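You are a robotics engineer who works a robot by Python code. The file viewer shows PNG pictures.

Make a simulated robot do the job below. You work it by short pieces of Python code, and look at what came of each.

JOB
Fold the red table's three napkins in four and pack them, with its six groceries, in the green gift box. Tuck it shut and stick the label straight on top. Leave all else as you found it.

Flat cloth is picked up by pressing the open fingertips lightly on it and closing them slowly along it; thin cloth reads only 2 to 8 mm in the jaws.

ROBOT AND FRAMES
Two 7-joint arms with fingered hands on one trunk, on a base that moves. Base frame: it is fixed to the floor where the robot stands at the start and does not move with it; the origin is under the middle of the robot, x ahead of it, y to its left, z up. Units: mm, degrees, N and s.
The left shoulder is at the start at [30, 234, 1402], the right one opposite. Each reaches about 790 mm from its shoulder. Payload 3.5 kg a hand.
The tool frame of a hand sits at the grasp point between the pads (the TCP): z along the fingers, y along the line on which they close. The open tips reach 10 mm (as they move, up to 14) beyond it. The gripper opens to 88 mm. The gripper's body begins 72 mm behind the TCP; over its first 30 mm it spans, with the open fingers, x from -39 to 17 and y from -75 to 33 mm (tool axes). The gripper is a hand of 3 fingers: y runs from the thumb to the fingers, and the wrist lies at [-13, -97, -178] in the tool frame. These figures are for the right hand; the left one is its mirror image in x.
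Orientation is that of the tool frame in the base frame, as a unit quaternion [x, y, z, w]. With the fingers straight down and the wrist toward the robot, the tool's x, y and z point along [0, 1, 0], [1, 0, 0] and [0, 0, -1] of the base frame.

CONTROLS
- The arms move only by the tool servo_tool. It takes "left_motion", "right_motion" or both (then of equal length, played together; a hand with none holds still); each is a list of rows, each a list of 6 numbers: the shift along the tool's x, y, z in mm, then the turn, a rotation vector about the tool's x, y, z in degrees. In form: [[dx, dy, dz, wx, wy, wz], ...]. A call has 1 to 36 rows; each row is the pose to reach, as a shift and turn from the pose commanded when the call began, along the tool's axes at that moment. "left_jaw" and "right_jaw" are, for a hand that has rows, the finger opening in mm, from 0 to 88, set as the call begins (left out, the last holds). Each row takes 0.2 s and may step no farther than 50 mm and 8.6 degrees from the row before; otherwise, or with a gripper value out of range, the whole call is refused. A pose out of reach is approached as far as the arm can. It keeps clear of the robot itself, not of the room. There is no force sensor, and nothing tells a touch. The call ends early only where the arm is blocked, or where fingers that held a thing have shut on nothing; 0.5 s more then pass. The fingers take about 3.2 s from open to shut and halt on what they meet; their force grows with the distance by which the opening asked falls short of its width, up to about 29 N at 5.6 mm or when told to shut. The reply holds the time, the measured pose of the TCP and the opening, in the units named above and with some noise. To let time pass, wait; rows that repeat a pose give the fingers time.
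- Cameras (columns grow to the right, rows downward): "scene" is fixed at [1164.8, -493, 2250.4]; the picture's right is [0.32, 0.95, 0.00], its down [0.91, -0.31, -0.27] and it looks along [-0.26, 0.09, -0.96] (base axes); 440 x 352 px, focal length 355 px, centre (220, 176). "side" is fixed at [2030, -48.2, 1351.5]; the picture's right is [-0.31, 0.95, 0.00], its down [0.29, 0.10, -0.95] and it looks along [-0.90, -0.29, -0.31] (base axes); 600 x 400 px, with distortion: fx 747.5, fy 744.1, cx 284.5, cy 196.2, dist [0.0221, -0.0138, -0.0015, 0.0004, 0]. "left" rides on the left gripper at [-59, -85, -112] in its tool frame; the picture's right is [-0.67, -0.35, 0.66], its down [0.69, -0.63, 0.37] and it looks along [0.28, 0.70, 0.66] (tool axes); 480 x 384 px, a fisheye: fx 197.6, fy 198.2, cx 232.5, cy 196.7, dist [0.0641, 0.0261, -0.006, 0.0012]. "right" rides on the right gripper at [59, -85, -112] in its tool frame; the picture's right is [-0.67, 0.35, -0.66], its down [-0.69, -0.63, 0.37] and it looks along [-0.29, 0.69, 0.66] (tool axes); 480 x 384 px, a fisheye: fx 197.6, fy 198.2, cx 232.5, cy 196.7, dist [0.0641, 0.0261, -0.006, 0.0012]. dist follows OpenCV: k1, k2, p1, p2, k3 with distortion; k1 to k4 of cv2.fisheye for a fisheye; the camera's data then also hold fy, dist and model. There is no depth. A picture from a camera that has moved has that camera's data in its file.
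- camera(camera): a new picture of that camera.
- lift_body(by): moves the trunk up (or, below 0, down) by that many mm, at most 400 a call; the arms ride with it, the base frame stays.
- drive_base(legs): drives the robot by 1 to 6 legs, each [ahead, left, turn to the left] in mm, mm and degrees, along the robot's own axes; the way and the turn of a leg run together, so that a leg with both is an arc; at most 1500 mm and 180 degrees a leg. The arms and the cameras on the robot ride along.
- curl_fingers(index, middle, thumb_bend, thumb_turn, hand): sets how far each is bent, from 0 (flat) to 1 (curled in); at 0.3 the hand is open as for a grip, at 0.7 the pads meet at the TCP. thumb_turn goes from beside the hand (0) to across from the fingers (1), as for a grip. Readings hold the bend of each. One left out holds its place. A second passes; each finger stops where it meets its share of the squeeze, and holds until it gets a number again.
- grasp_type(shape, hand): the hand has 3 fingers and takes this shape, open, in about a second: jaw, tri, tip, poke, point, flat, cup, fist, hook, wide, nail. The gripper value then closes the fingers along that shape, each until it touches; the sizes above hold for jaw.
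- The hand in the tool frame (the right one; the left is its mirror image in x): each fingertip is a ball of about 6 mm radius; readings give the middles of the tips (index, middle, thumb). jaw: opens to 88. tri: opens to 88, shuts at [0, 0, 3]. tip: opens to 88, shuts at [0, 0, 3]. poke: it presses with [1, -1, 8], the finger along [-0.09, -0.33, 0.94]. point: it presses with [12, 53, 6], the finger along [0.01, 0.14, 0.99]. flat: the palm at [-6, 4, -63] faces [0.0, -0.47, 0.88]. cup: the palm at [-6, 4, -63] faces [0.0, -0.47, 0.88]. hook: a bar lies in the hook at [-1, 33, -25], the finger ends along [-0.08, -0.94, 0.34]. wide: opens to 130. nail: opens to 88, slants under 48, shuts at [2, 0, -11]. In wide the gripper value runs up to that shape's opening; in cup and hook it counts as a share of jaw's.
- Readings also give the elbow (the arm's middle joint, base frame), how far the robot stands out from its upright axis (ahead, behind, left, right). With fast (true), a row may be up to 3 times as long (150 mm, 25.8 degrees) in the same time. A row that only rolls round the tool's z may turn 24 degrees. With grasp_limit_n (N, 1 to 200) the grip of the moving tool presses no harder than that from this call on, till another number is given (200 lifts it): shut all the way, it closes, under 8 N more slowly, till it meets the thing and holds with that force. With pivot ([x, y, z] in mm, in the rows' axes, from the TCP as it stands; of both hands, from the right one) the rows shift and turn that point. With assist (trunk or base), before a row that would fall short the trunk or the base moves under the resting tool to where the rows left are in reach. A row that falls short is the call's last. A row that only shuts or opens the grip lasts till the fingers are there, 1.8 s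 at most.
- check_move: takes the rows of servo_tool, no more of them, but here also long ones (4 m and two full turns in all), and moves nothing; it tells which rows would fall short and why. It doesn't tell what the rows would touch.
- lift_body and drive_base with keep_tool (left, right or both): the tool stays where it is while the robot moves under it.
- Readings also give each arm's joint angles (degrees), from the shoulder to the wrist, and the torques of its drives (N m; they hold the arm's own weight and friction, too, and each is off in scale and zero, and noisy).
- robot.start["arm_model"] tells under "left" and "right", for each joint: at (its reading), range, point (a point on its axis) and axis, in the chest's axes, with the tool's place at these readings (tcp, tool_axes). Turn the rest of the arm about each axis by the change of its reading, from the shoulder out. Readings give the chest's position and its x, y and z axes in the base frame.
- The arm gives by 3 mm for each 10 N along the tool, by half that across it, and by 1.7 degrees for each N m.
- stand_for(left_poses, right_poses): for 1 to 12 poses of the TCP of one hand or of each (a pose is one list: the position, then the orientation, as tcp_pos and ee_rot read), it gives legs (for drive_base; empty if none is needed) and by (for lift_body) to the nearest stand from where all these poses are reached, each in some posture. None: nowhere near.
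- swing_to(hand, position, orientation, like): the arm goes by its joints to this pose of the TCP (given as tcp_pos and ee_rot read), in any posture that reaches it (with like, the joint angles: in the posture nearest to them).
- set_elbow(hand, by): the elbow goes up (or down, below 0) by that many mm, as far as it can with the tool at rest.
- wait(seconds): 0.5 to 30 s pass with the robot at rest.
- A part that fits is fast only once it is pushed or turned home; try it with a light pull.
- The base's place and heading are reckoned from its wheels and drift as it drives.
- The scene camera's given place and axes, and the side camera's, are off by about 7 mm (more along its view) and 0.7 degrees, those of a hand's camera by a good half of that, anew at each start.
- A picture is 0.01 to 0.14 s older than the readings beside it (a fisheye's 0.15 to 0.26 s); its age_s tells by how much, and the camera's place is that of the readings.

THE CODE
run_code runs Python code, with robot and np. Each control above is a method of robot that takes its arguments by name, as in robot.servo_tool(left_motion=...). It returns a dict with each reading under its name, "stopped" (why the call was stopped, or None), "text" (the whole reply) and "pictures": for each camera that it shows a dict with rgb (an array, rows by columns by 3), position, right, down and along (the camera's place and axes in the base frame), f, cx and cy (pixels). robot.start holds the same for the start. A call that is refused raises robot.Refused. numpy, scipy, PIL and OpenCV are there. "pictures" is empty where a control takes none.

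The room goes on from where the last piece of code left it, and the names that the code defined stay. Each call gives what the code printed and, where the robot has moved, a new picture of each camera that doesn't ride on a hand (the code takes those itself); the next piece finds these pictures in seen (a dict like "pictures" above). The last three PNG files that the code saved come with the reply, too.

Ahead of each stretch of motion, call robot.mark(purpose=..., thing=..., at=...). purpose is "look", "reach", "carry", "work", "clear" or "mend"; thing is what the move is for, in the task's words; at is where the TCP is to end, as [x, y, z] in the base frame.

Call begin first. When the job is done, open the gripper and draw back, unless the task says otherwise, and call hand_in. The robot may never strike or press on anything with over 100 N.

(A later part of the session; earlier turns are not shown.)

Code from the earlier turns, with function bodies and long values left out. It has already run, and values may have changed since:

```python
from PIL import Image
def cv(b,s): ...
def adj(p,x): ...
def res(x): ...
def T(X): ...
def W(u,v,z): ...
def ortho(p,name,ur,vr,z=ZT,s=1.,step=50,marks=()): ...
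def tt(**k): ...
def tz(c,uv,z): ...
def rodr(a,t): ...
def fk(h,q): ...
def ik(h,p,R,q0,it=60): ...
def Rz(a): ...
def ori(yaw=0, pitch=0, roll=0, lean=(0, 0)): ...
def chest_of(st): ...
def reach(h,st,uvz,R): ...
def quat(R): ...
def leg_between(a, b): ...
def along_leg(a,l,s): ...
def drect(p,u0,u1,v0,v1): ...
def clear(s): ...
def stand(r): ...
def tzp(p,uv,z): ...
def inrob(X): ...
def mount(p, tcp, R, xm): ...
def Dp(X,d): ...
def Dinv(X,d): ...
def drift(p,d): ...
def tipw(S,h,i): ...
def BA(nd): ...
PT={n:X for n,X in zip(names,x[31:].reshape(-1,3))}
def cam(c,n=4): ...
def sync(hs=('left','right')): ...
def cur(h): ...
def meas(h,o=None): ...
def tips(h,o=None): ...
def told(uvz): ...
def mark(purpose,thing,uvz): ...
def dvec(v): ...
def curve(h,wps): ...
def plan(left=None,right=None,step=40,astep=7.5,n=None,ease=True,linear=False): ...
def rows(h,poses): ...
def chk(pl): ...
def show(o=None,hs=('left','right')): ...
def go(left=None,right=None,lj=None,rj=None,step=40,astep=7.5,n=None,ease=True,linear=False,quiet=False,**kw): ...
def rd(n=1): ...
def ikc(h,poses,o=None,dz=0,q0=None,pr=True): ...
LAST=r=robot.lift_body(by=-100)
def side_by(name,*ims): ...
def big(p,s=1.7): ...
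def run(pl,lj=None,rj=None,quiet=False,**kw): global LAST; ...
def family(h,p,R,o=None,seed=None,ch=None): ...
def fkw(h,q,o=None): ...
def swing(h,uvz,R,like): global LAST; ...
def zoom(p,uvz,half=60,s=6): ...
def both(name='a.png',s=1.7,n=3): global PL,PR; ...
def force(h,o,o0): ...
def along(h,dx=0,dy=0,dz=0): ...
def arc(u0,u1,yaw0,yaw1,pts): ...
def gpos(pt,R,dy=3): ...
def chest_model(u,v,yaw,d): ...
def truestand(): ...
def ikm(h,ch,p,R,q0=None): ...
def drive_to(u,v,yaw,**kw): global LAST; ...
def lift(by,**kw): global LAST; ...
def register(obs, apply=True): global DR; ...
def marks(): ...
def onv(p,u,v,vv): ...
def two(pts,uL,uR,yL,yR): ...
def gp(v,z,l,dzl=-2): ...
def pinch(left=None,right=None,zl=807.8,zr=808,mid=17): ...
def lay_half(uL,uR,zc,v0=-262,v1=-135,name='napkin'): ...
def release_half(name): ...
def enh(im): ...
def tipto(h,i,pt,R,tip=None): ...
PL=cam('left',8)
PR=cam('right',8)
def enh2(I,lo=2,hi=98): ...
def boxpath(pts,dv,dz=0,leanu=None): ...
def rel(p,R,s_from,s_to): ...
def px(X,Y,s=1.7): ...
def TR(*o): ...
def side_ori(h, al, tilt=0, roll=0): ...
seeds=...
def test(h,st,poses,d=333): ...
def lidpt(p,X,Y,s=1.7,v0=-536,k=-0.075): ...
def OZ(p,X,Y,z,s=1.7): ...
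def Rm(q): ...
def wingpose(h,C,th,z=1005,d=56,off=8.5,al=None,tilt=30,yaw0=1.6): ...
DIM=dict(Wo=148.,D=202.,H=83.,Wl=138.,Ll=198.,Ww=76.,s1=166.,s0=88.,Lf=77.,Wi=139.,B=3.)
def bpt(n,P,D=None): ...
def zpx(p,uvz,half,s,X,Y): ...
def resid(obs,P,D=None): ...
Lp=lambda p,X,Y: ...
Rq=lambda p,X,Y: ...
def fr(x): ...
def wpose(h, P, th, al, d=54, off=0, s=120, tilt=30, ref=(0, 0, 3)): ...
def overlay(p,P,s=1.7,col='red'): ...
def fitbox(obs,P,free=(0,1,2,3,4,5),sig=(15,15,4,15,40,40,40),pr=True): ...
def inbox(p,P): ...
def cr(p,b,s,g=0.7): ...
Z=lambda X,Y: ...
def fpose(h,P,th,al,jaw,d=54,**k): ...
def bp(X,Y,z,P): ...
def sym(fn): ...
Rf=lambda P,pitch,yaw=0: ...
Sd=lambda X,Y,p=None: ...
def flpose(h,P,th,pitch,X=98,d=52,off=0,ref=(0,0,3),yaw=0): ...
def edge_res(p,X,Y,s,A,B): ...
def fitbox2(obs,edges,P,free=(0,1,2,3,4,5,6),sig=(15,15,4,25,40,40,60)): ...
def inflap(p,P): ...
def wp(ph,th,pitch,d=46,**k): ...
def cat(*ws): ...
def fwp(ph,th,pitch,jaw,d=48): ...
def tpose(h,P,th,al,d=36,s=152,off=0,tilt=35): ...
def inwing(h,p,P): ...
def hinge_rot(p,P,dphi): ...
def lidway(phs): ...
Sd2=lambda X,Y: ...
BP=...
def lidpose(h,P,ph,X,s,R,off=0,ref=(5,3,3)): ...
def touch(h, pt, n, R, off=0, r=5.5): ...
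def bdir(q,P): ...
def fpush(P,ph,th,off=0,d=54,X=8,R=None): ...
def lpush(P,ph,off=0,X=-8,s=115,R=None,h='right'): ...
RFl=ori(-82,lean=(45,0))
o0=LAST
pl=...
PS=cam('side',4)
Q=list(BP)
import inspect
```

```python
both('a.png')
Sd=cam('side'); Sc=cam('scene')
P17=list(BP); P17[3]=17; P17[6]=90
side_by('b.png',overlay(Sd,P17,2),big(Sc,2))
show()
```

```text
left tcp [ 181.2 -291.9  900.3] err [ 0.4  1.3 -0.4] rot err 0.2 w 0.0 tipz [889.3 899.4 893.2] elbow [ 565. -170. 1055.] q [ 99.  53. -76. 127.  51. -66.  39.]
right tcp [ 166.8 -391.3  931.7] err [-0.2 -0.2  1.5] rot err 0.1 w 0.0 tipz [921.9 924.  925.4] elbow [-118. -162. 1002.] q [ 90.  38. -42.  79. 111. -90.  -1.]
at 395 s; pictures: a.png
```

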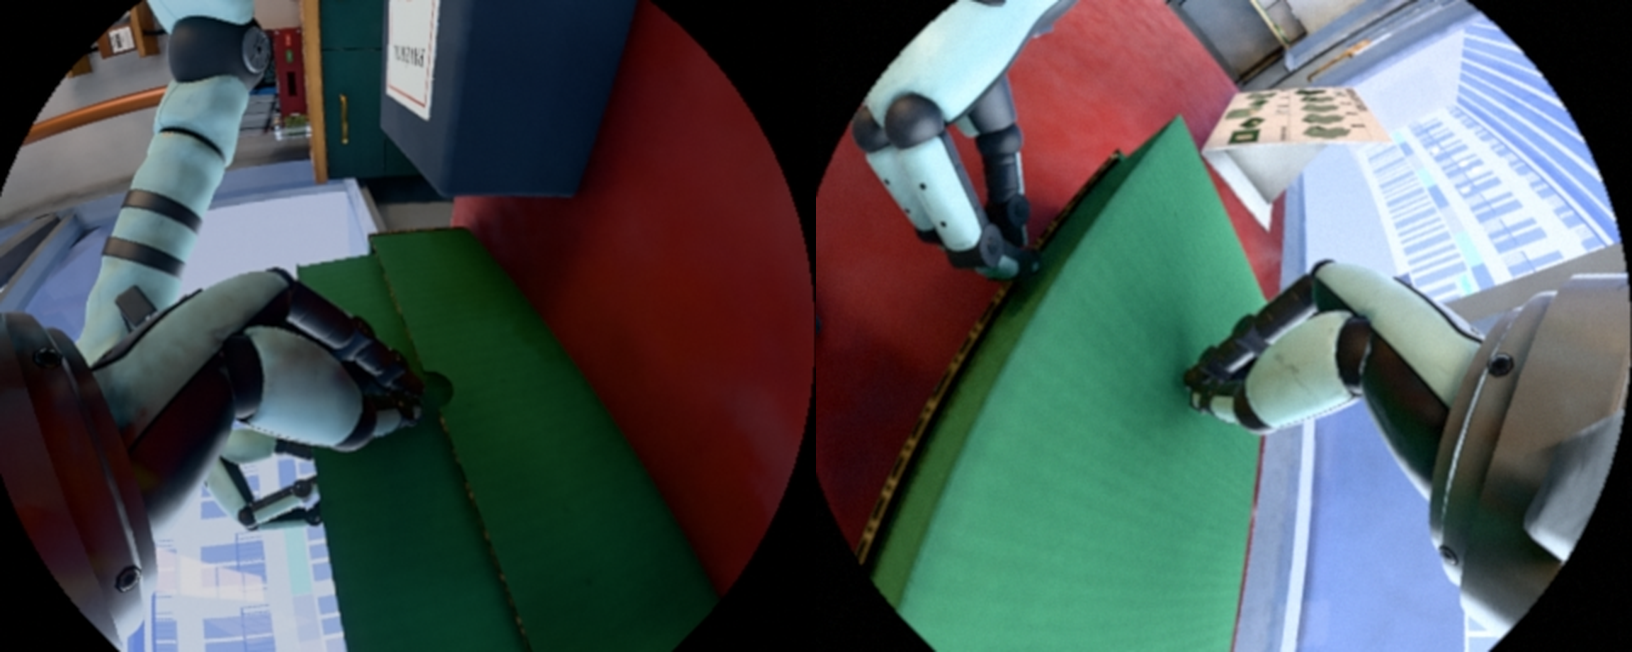

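View b.png

```text
The path b.png is not an absolute path, it should start with `/`. Maybe you meant /b.png?
```

```python
side_by('c.png',big(Sd,1.8),big(Sc,2))
pL,RL_=cur('left')
wl=[(pL+np.array([0,14,8]),RFl),(pL+np.array([0,32,30]),RFl),(pL+np.array([0,45,60]),RFl)]
wr=[lpush(BP,14),lpush(BP,9),lpush(BP,4)]
print([np.round(w[0],1) for w in wr], np.round(lpush(BP,0)[0],1))
chk(plan(wl,wr,n=8))
```

```text
[array([ 167.3, -389.6,  926.4]), array([ 167.2, -386.4,  916.2]), array([ 167.1, -384.3,  905.7])] [ 167.1 -383.2  897.2]
CHECK {'left': 8, 'right': 8} every row is in reach
left fingertips at the last pose, as now bent (base frame): [[549.0, -192.0, 956.0], [552.0, -202.0, 966.0], [556.0, -197.0, 959.0]]
right fingertips at the last pose, as now bent (base frame): [[496.0, -313.0, 902.0], [490.0, -327.0, 904.0], [488.0, -317.0, 904.0]]
at 395 s; pictures: scene, side, c.png
```

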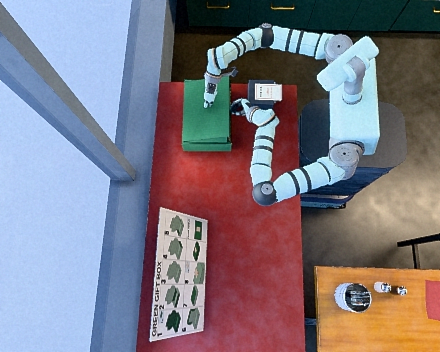

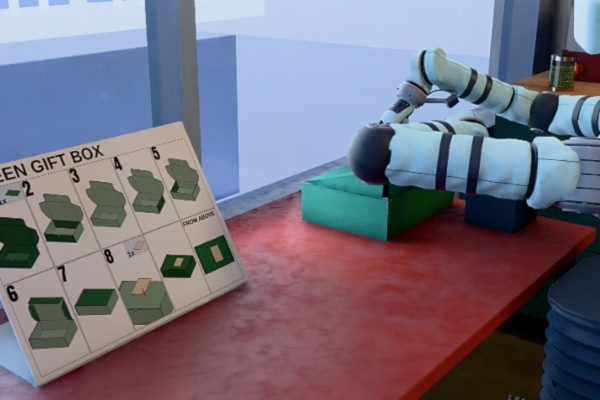

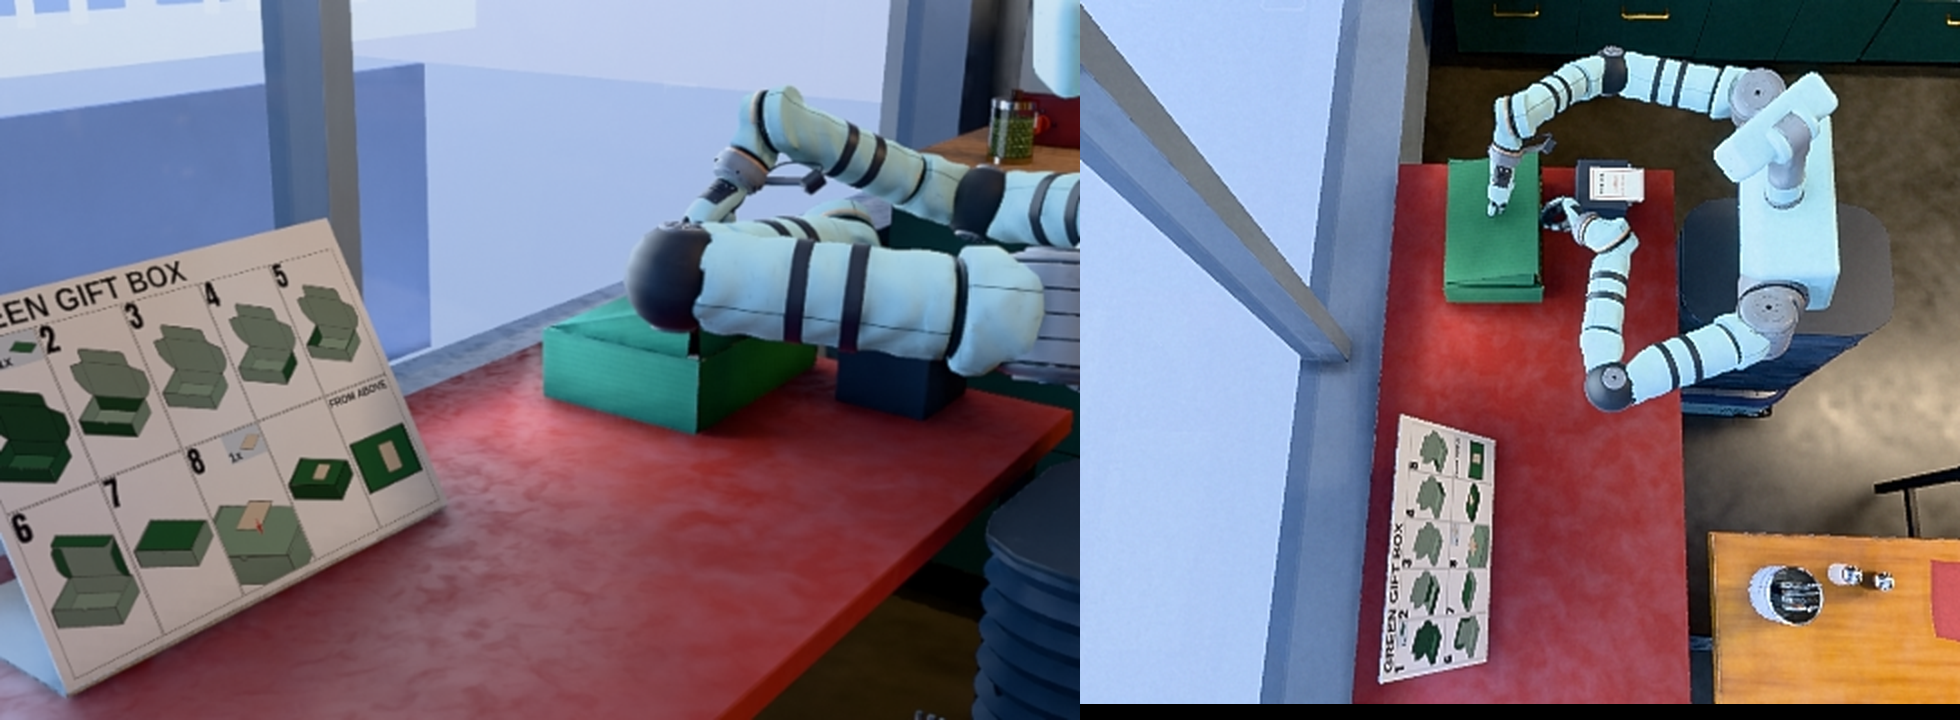

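```python
def tp(p,R,q): return np.array(p)+dvec(R@np.array(q,float))
for p,R in [(pL,RFl)]+wl:
    print(np.round(p),'cam',np.round(tp(p,R,[-59,-85,-112])),'wrist',np.round(tp(p,R,[13,-97,-178])),'body',np.round(tp(p,R,[0,-75,-72])),np.round(tp(p,R,[0,33,-72])))
pR,RR_=cur('right')
print('right cam',np.round(tp(pR,RR_,[59,-85,-112])),'wrist',np.round(tp(pR,RR_,[-13,-97,-178])))
```

```text
[ 181. -293.  901.] cam [ 257. -164.  930.] wrist [ 279. -167. 1026.] body [ 255. -235.  944.] [ 148. -246.  955.]
[ 181. -279.  909.] cam [ 257. -150.  938.] wrist [ 279. -153. 1034.] body [ 255. -221.  952.] [ 148. -232.  963.]
[ 181. -261.  931.] cam [ 257. -132.  960.] wrist [ 279. -135. 1056.] body [ 255. -203.  974.] [ 148. -214.  985.]
[ 181. -248.  961.] cam [ 257. -119.  990.] wrist [ 279. -122. 1086.] body [ 255. -190. 1004.] [ 148. -201. 1015.]
right cam [  98. -299. 1030.] wrist [  70. -357. 1105.]
at 395 s; pictures: none, as the robot has not moved
```

```python
o0=rd(3)
mark('work','green gift box lid',lpush(BP,5)[0])
wl=[(pL+np.array([0,12,6]),RFl),(pL+np.array([0,24,26]),RFl),(pL+np.array([0,26,52]),RFl)]
wr=[lpush(BP,14),lpush(BP,10),lpush(BP,5)]
go(wl,wr,n=8)
print(force('right',LAST,o0))
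both('a.png')
```

```text
t 396.9 rows 8 trunk [-122.0, 332.0]
left tcp [ 181.  -267.2  952.9] err [0.3 0.1 0.2] rot err 0.1 w 0.0 tipz [941.8 951.6 945.8] elbow [ 565. -165. 1097.] q [107.  56. -74. 132.  62. -71.  42.]
right tcp [ 167.1 -384.9  908.4] err [-0.1 -0.3  0.6] rot err 0.1 w 0.0 tipz [898.6 900.7 902.1] elbow [-123. -157.  987.] q [ 87.  38. -42.  82. 109. -88.  -1.]
[-0.6  3.1 -1.9]
at 397 s; pictures: scene, side, a.png
```

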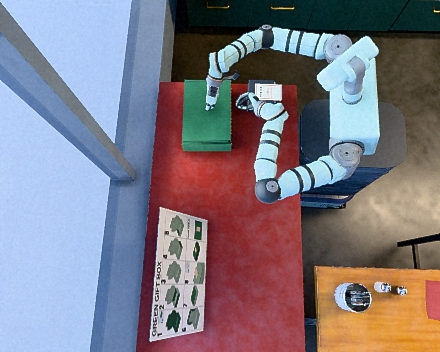

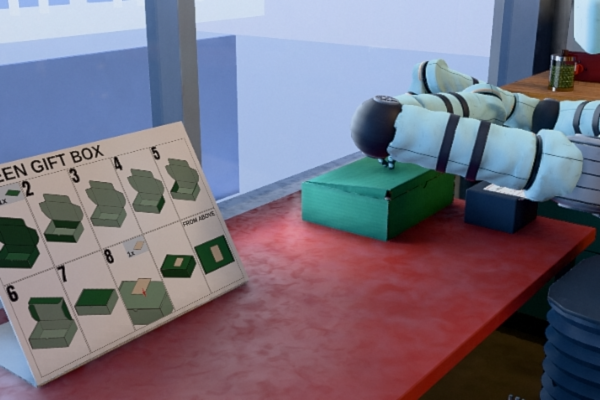

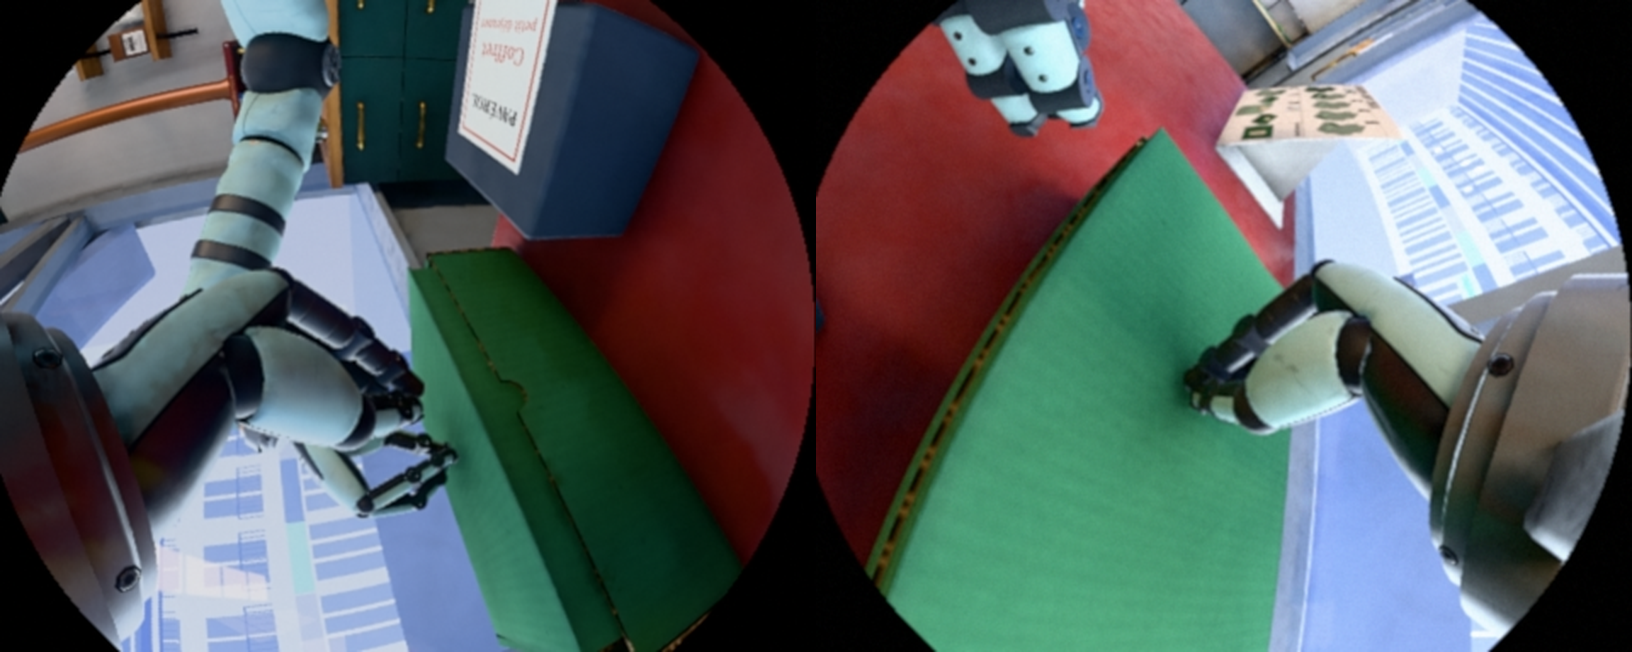

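```python
mark('work','green gift box lid',lpush(BP,0)[0])
go(right=[lpush(BP,2),lpush(BP,0,off=-0.5)],n=4)
print(force('right',LAST,o0))
both('a.png')
Sd=cam('side'); 
P0=list(BP); P0[3]=0; P0[6]=90
def crop_big(p,box,s): return Image.fromarray(p['rgb']).crop(box).resize(((box[2]-box[0])*s,(box[3]-box[1])*s),Image.BICUBIC)
crop_big(Sd,(280,130,560,260),6).save('b.png')
```

```text
t 397.9 rows 4 trunk [-122.0, 332.0]
right tcp [ 167.  -383.3  897.3] err [-0.1 -0.   0.6] rot err 0.1 w 0.0 tipz [887.9 889.6 891. ] elbow [-125. -156.  980.] q [ 86.  38. -42.  82. 108. -87.  -2.]
[ 0.2  3.2 -1.5]
at 398 s; pictures: scene, side, a.png, b.png
```

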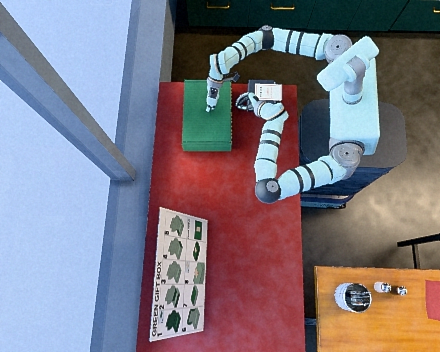

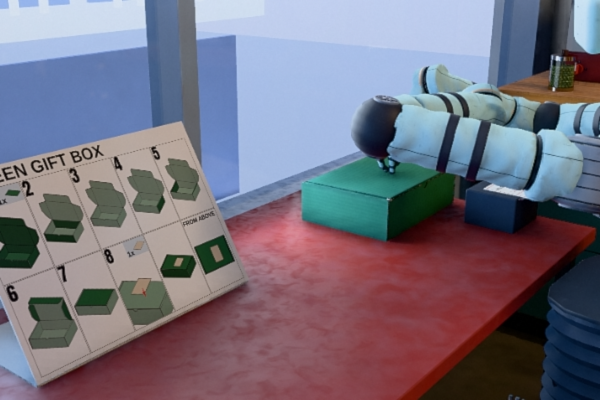

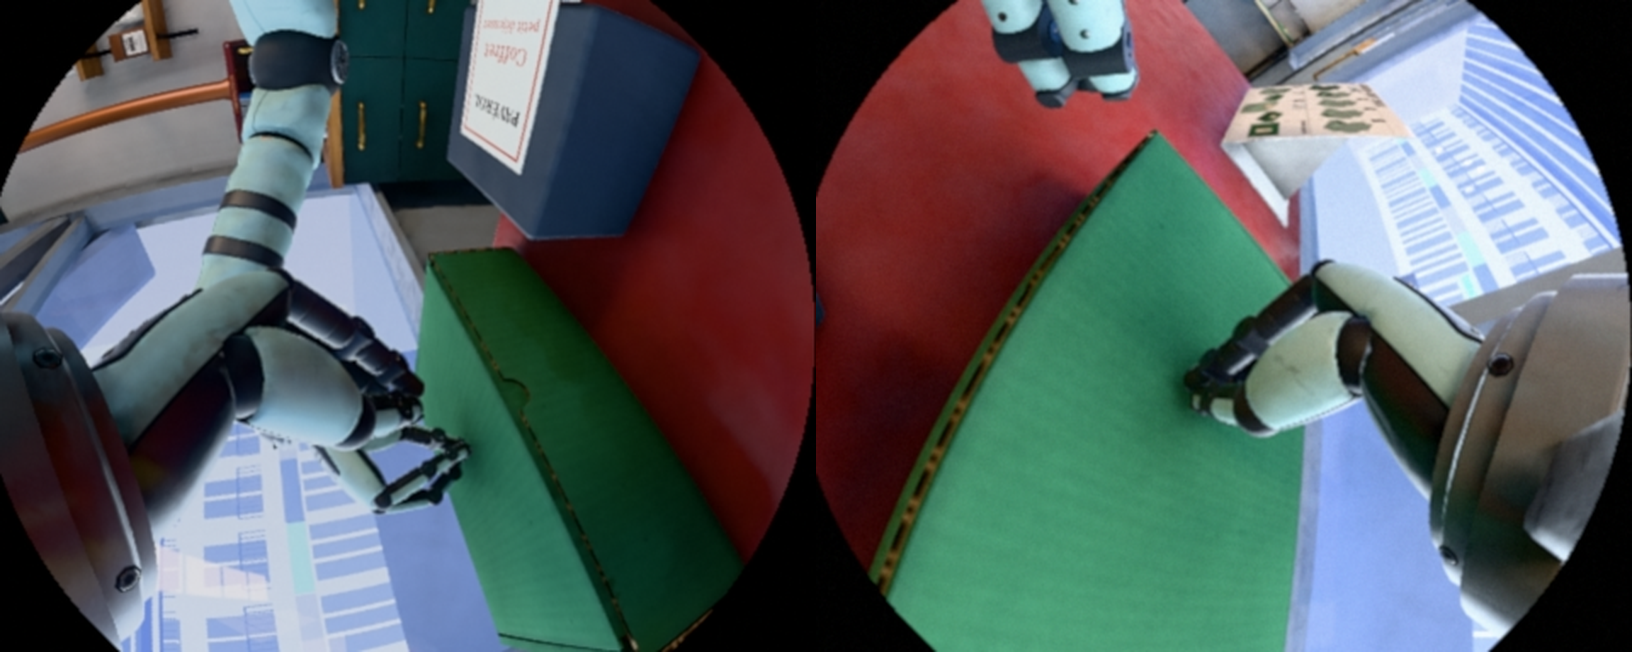

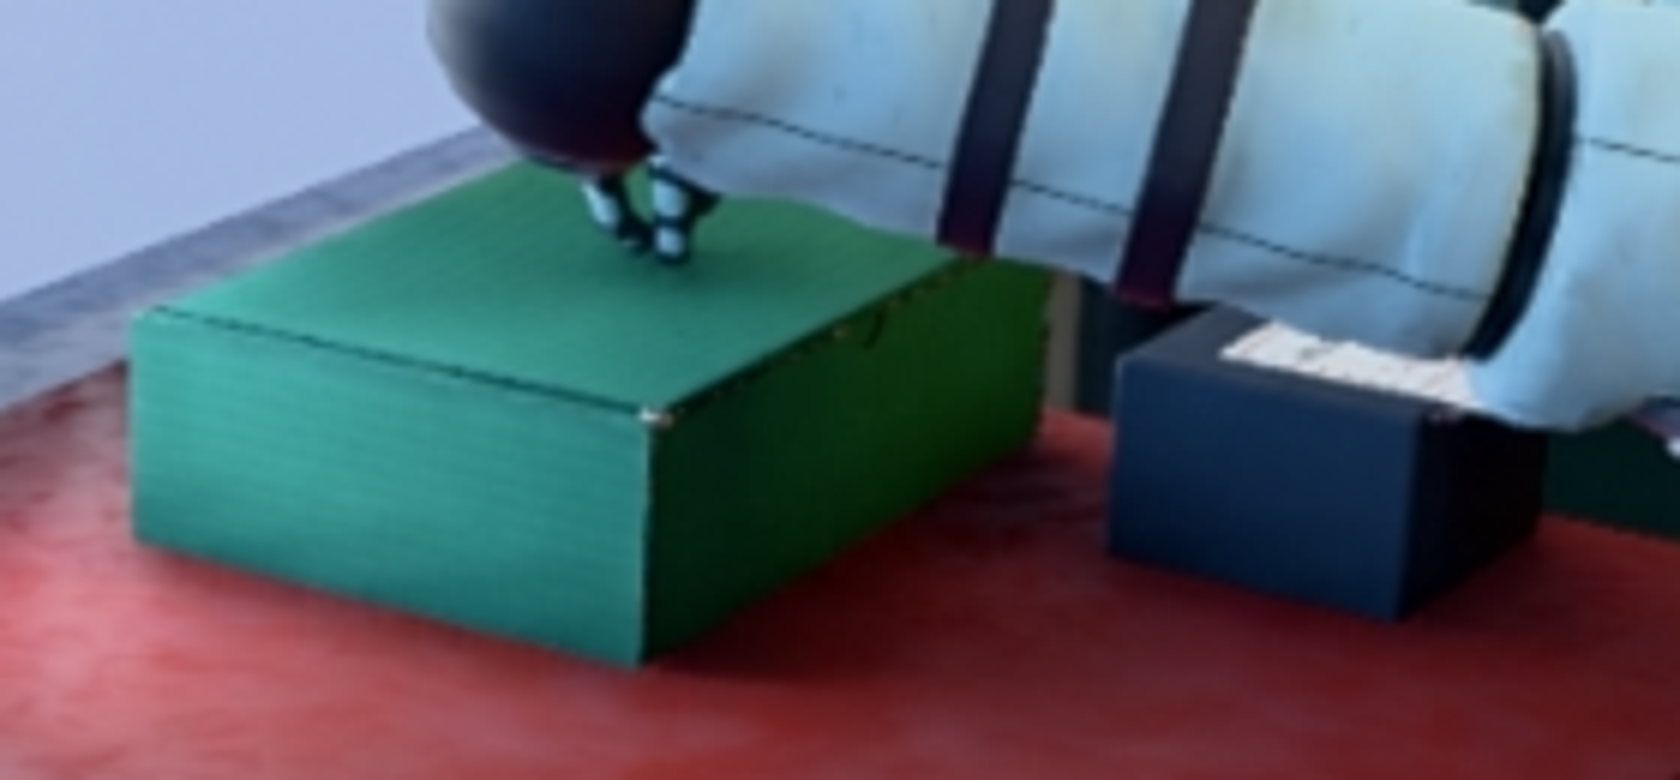

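```python
o1=rd(3)
mark('work','green gift box lid',lpush(BP,0,off=-3.5)[0])
go(right=[lpush(BP,0,off=-3.5)],n=2)
print(force('right',rd(3),o1))
both('a.png')
Sd=cam('side'); crop_big(Sd,(280,130,560,260),6).save('b.png')
```

```text
t 398.6 rows 2 trunk [-122.0, 332.0]
right tcp [ 166.8 -383.1  894.5] err [-0.3  0.3  1.1] rot err 0.1 w 0.0 tipz [884.8 886.8 888.2] elbow [-125. -155.  978.] q [ 85.  38. -42.  82. 107. -86.  -2.]
[-0.8  0.3  1.1]
at 399 s; pictures: scene, side, a.png, b.png
```

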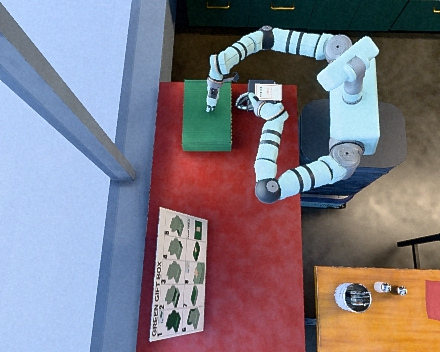

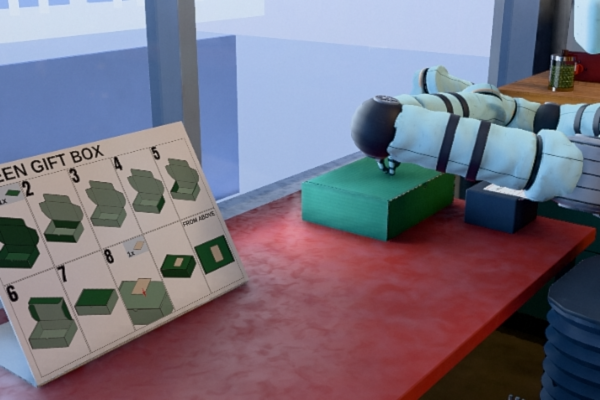

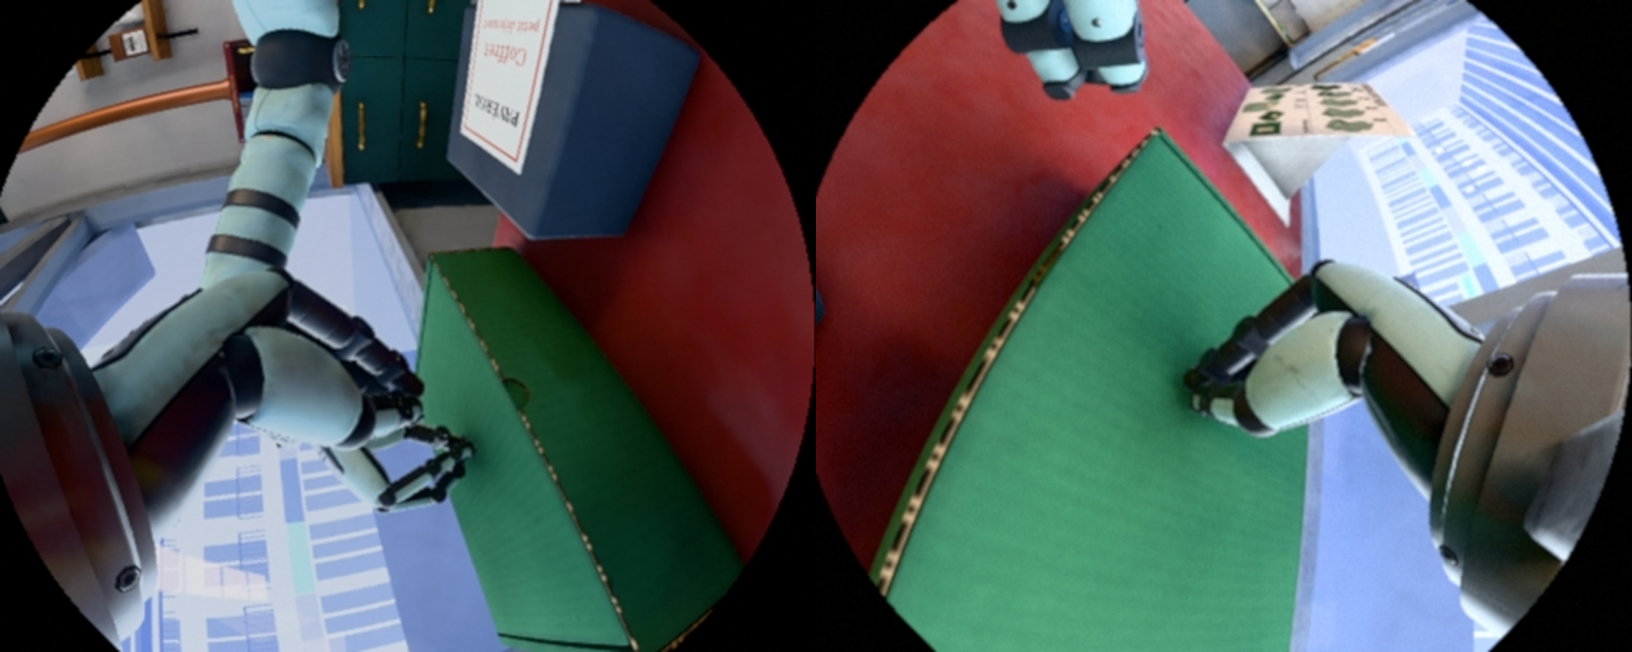

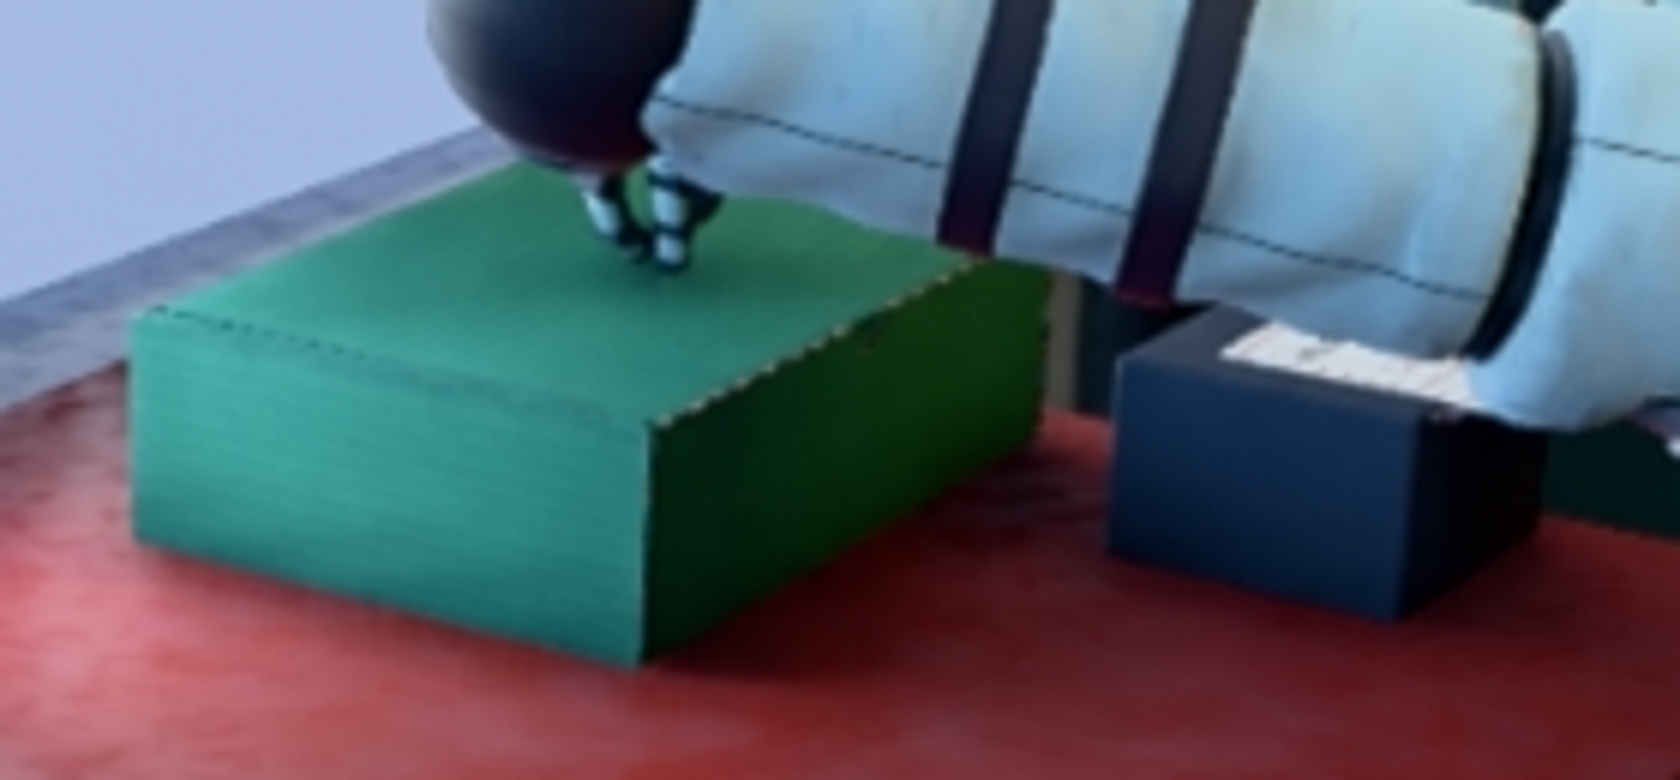

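```python
Sc=cam('scene',8); Sd=cam('side',8)
A=crop_big(Sc,(230,65,305,125),12); B=crop_big(Sd,(100,225,245,335),7)
side_by('b.png',A,B)
PL=cam('left',6)
crop_big(PL,(230,0,430,160),7).save('a.png')
print(PT)
```

```text
{'TC1': array([468.64264341, 104.5634806 , 801.1342888 ]), 'Y1': array([ 712.83874615, -311.83542718,  802.21752504]), 'Y2': array([818.79203465, -51.01155934, 802.63495967]), 'Y3': array([1080.53769847, -152.35111304,  802.74255496]), 'Y4': array([ 973.94767966, -413.55600269,  802.44822481]), 'B1': array([1002.11651491, -421.11112869,  802.68476691]), 'B2': array([1107.89267531, -160.3006733 ,  802.57370546]), 'B3': array([1369.96806622, -260.16039958,  802.58732382]), 'B4': array([1263.40914637, -523.41929446,  802.5186402 ]), 'L1': array([438.97757671, -92.9174367 , 876.0320989 ]), 'L2': array([ 511.00668266, -120.88879573,  875.69373995]), 'L3': array([552.74905915, -14.41767306, 875.27780037]), 'L4': array([481.1394331 ,  13.14132619, 875.7189438 ]), 'boxFFt': array([ 652.760915  , -312.55770138,  885.38023214]), 'boxFNt': array([ 375.04567271, -216.88380316,  885.29779566]), 'boxFFb': array([ 654.76638604, -312.42225195,  802.46953858]), 'boxFNb': array([ 375.03423887, -217.11204419,  803.55557128]), 'boxBFt': array([ 592.20877628, -505.40576415,  887.41621272]), 'boxBFb': array([ 589.24291831, -507.19977796,  801.90045078]), 'D1': array([ 519.75172397, -153.17741409,  873.2099149 ]), 'D2': array([ 411.14341027, -111.11362119,  874.96849559]), 'G1': array([ 869.96986109, -422.03859049,  802.86233   ]), 'cardT': array([ 876.39088999, -616.72866208, 1064.86939907]), 'cardB': array([ 927.2284863 , -480.93807381,  800.36366973]), 'cardB2': array([1322.13203452, -622.60520657,  805.25379027]), 'G2': array([ 631.32796723, -452.28164786,  803.        ])}
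at 399 s; pictures: b.png, a.png
```

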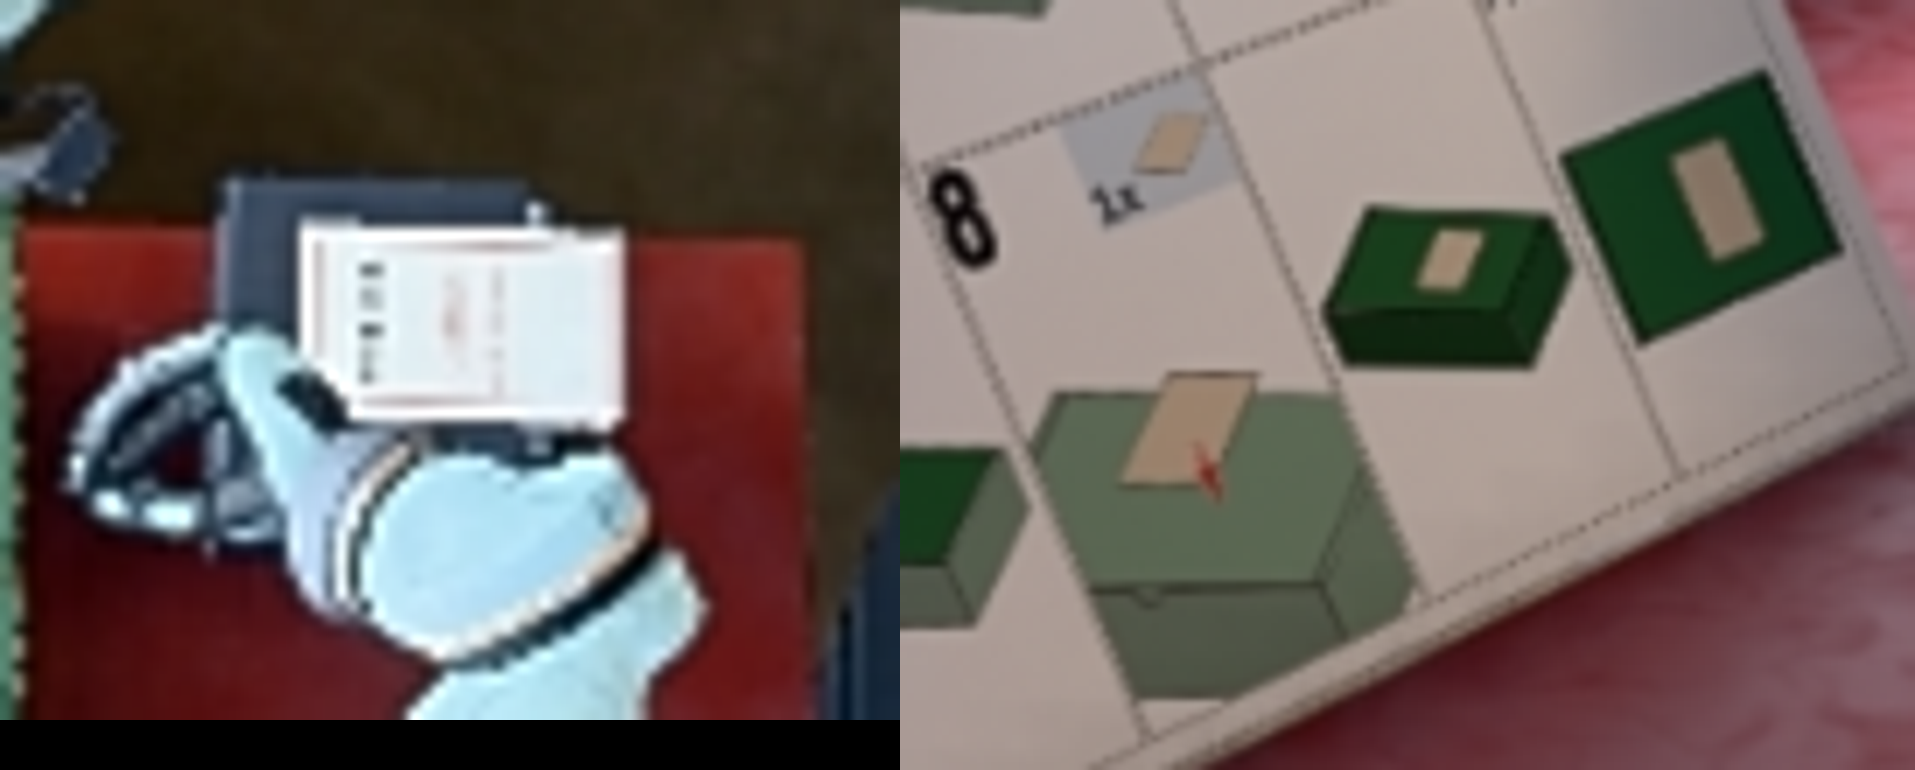

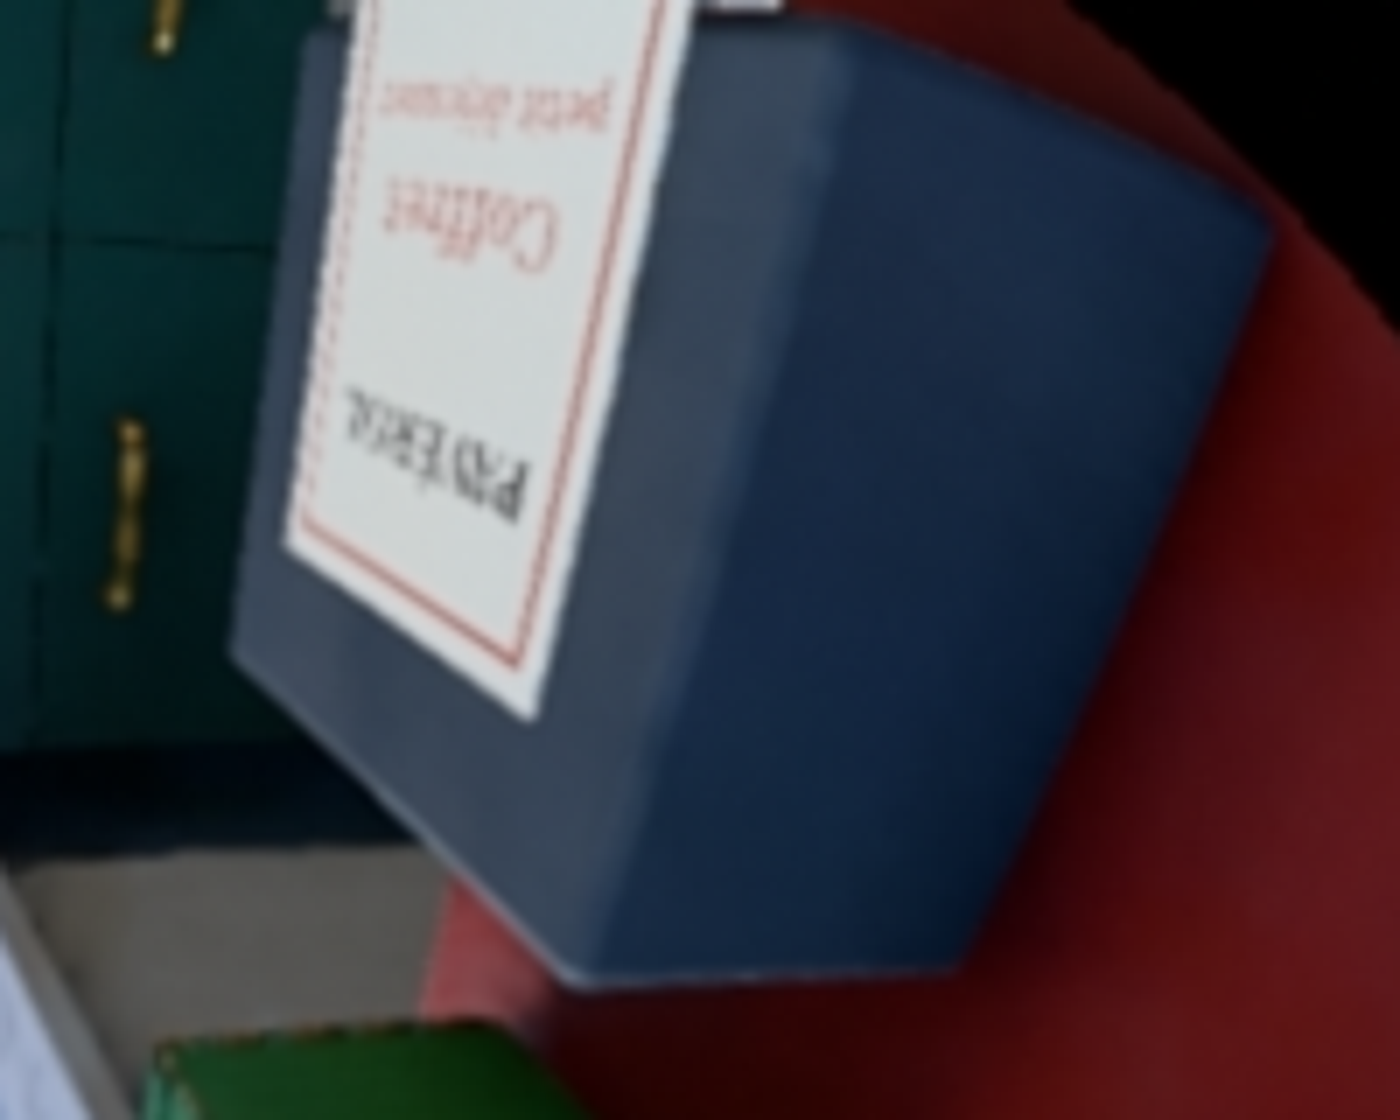

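```python
o1=rd(3)
mark('work','green gift box lid',lpush(BP,0,off=-5.5)[0])
go(right=[lpush(BP,0,off=-5.5)],n=1)
print(force('right',rd(3),o1))
both('a.png')
```

```text
t 399.0 rows 1 trunk [-122.0, 332.0]
right tcp [ 166.9 -383.1  892.6] err [-0. -0.  1.] rot err 0.1 w 0.0 tipz [882.7 884.9 886.3] elbow [-125. -155.  977.] q [ 85.  38. -42.  82. 107. -86.  -2.]
[-0.3  0.4  1.9]
at 399 s; pictures: scene, side, a.png
```

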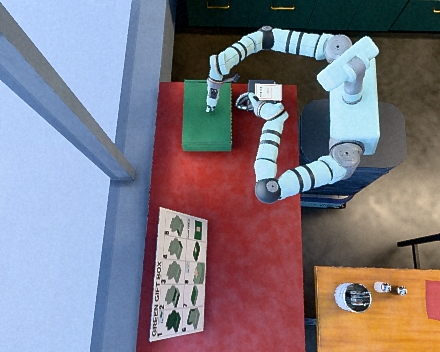

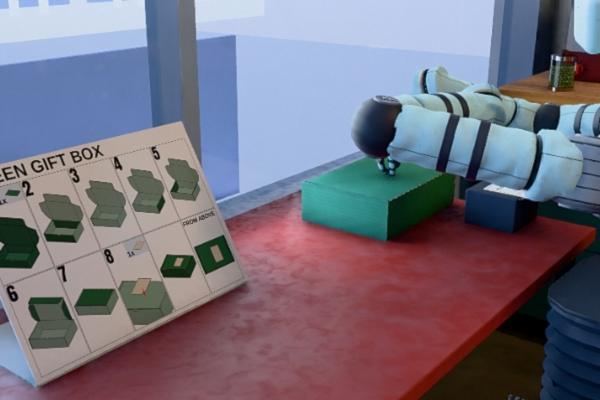

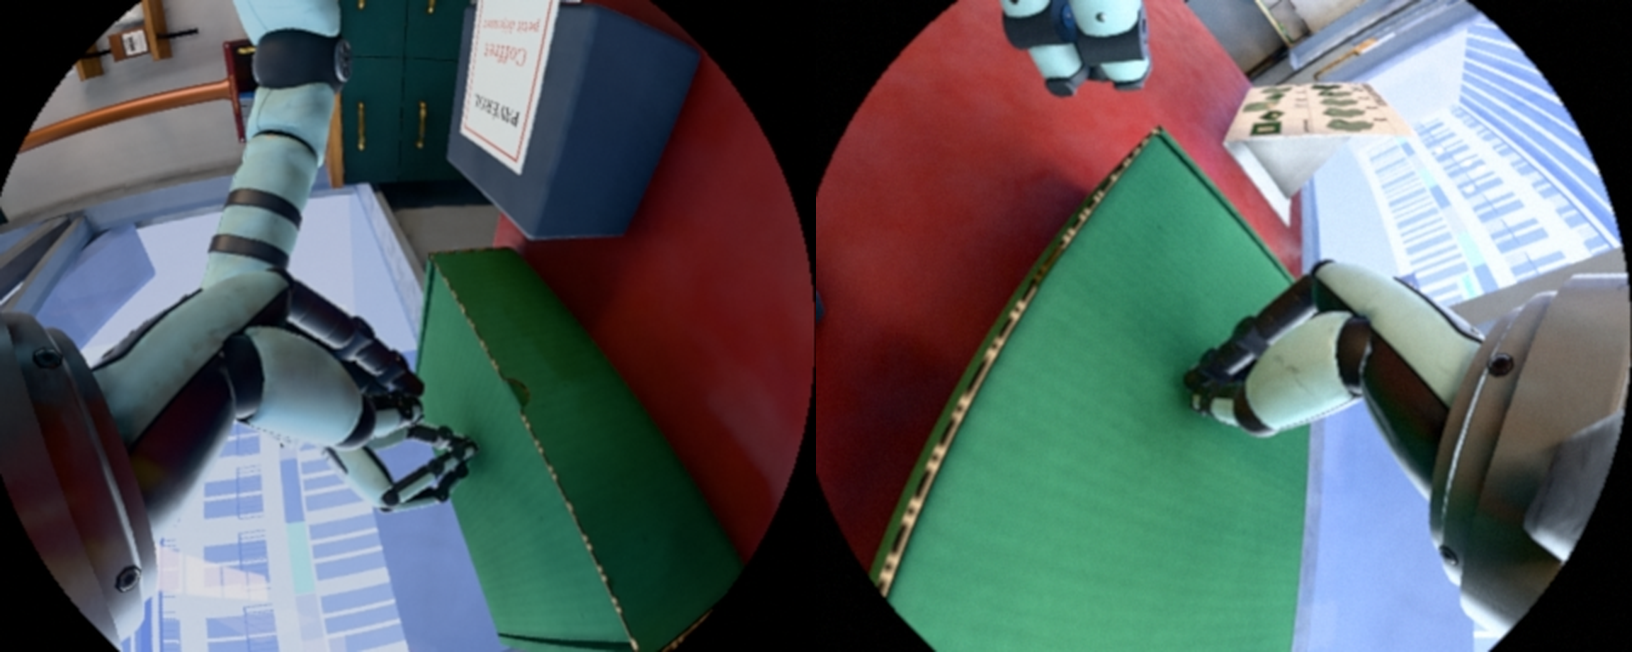

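```python
mark('clear','green gift box lid',lpush(BP,0,off=30)[0])
go(right=[lpush(BP,0,off=3),lpush(BP,0,off=30)],n=5,linear=True)
both('a.png')
Sd=cam('side'); crop_big(Sd,(280,130,560,260),6).save('b.png')
print(seeds)
print([(j['range']) for j in robot.start['arm_model']['left']['joints']] if 'joints' in robot.start['arm_model']['left'] else robot.start['arm_model']['left'])
```

```text
t 400.4 rows 5 trunk [-122.0, 332.0]
right tcp [ 166.4 -383.4  927. ] err [-1.  -0.2 -0.4] rot err 0.1 w 0.0 tipz [917.1 919.3 920.7] elbow [-123. -160.  999.] q [ 89.  39. -42.  82. 111. -89.   0.]
{'left': [[111, 33, -67, 79, 117, -71, 9], [80, 40, -70, 70, 60, -60, 40], [90, 30, -40, 50, 0, -40, 0], [90, 50, -60, 60, 120, -60, -60], [70, 30, -30, 60, 40, -60, -40]], 'right': [[84, 60, -37, 82, 122, -89, -12], [80, 40, -70, 70, 60, -60, 40], [90, 30, -40, 50, 0, -40, 0], [90, 50, -60, 60, 120, -60, -60], [70, 30, -30, 60, 40, -60, -40]]}
{'at': [94.91, 13.29, -101.87, 72.75, -138.14, 69.85, -104.28], 'range': [[-66.0, 170.0], [-23.0, 147.0], [-147.0, 147.0], [2.0, 144.0], [-164.0, 164.0], [-164.0, 164.0], [-172.0, 172.0]], 'point': [[38.3, 175.2, 0.9], [58.1, 236.2, 21.5], [147.9, 228.1, 27.2], [356.1, 183.9, 26.3], [406.6, 110.3, -8.8], [455.0, -56.6, -95.8], [488.1, -56.7, -139.7]], 'axis': [[0.0004, -0.9558, -0.294], [-0.0867, -0.2929, 0.9522], [-0.994, 0.0901, -0.0628], [0.0987, 0.4824, -0.8704], [-0.2488, 0.8588, 0.4478], [0.3687, 0.2181, 0.9036], [-0.6017, 0.0013, 0.7987]], 'slides': [False, False, False, False, False, False, False], 'tcp': [551.9, -69.7, -273.6], 'tool_axes': [[-0.0028, 1.0, -0.0038], [1.0, 0.0028, -0.0002], [-0.0002, -0.0038, -1.0]]}
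at 400 s; pictures: scene, side, a.png, b.png
```

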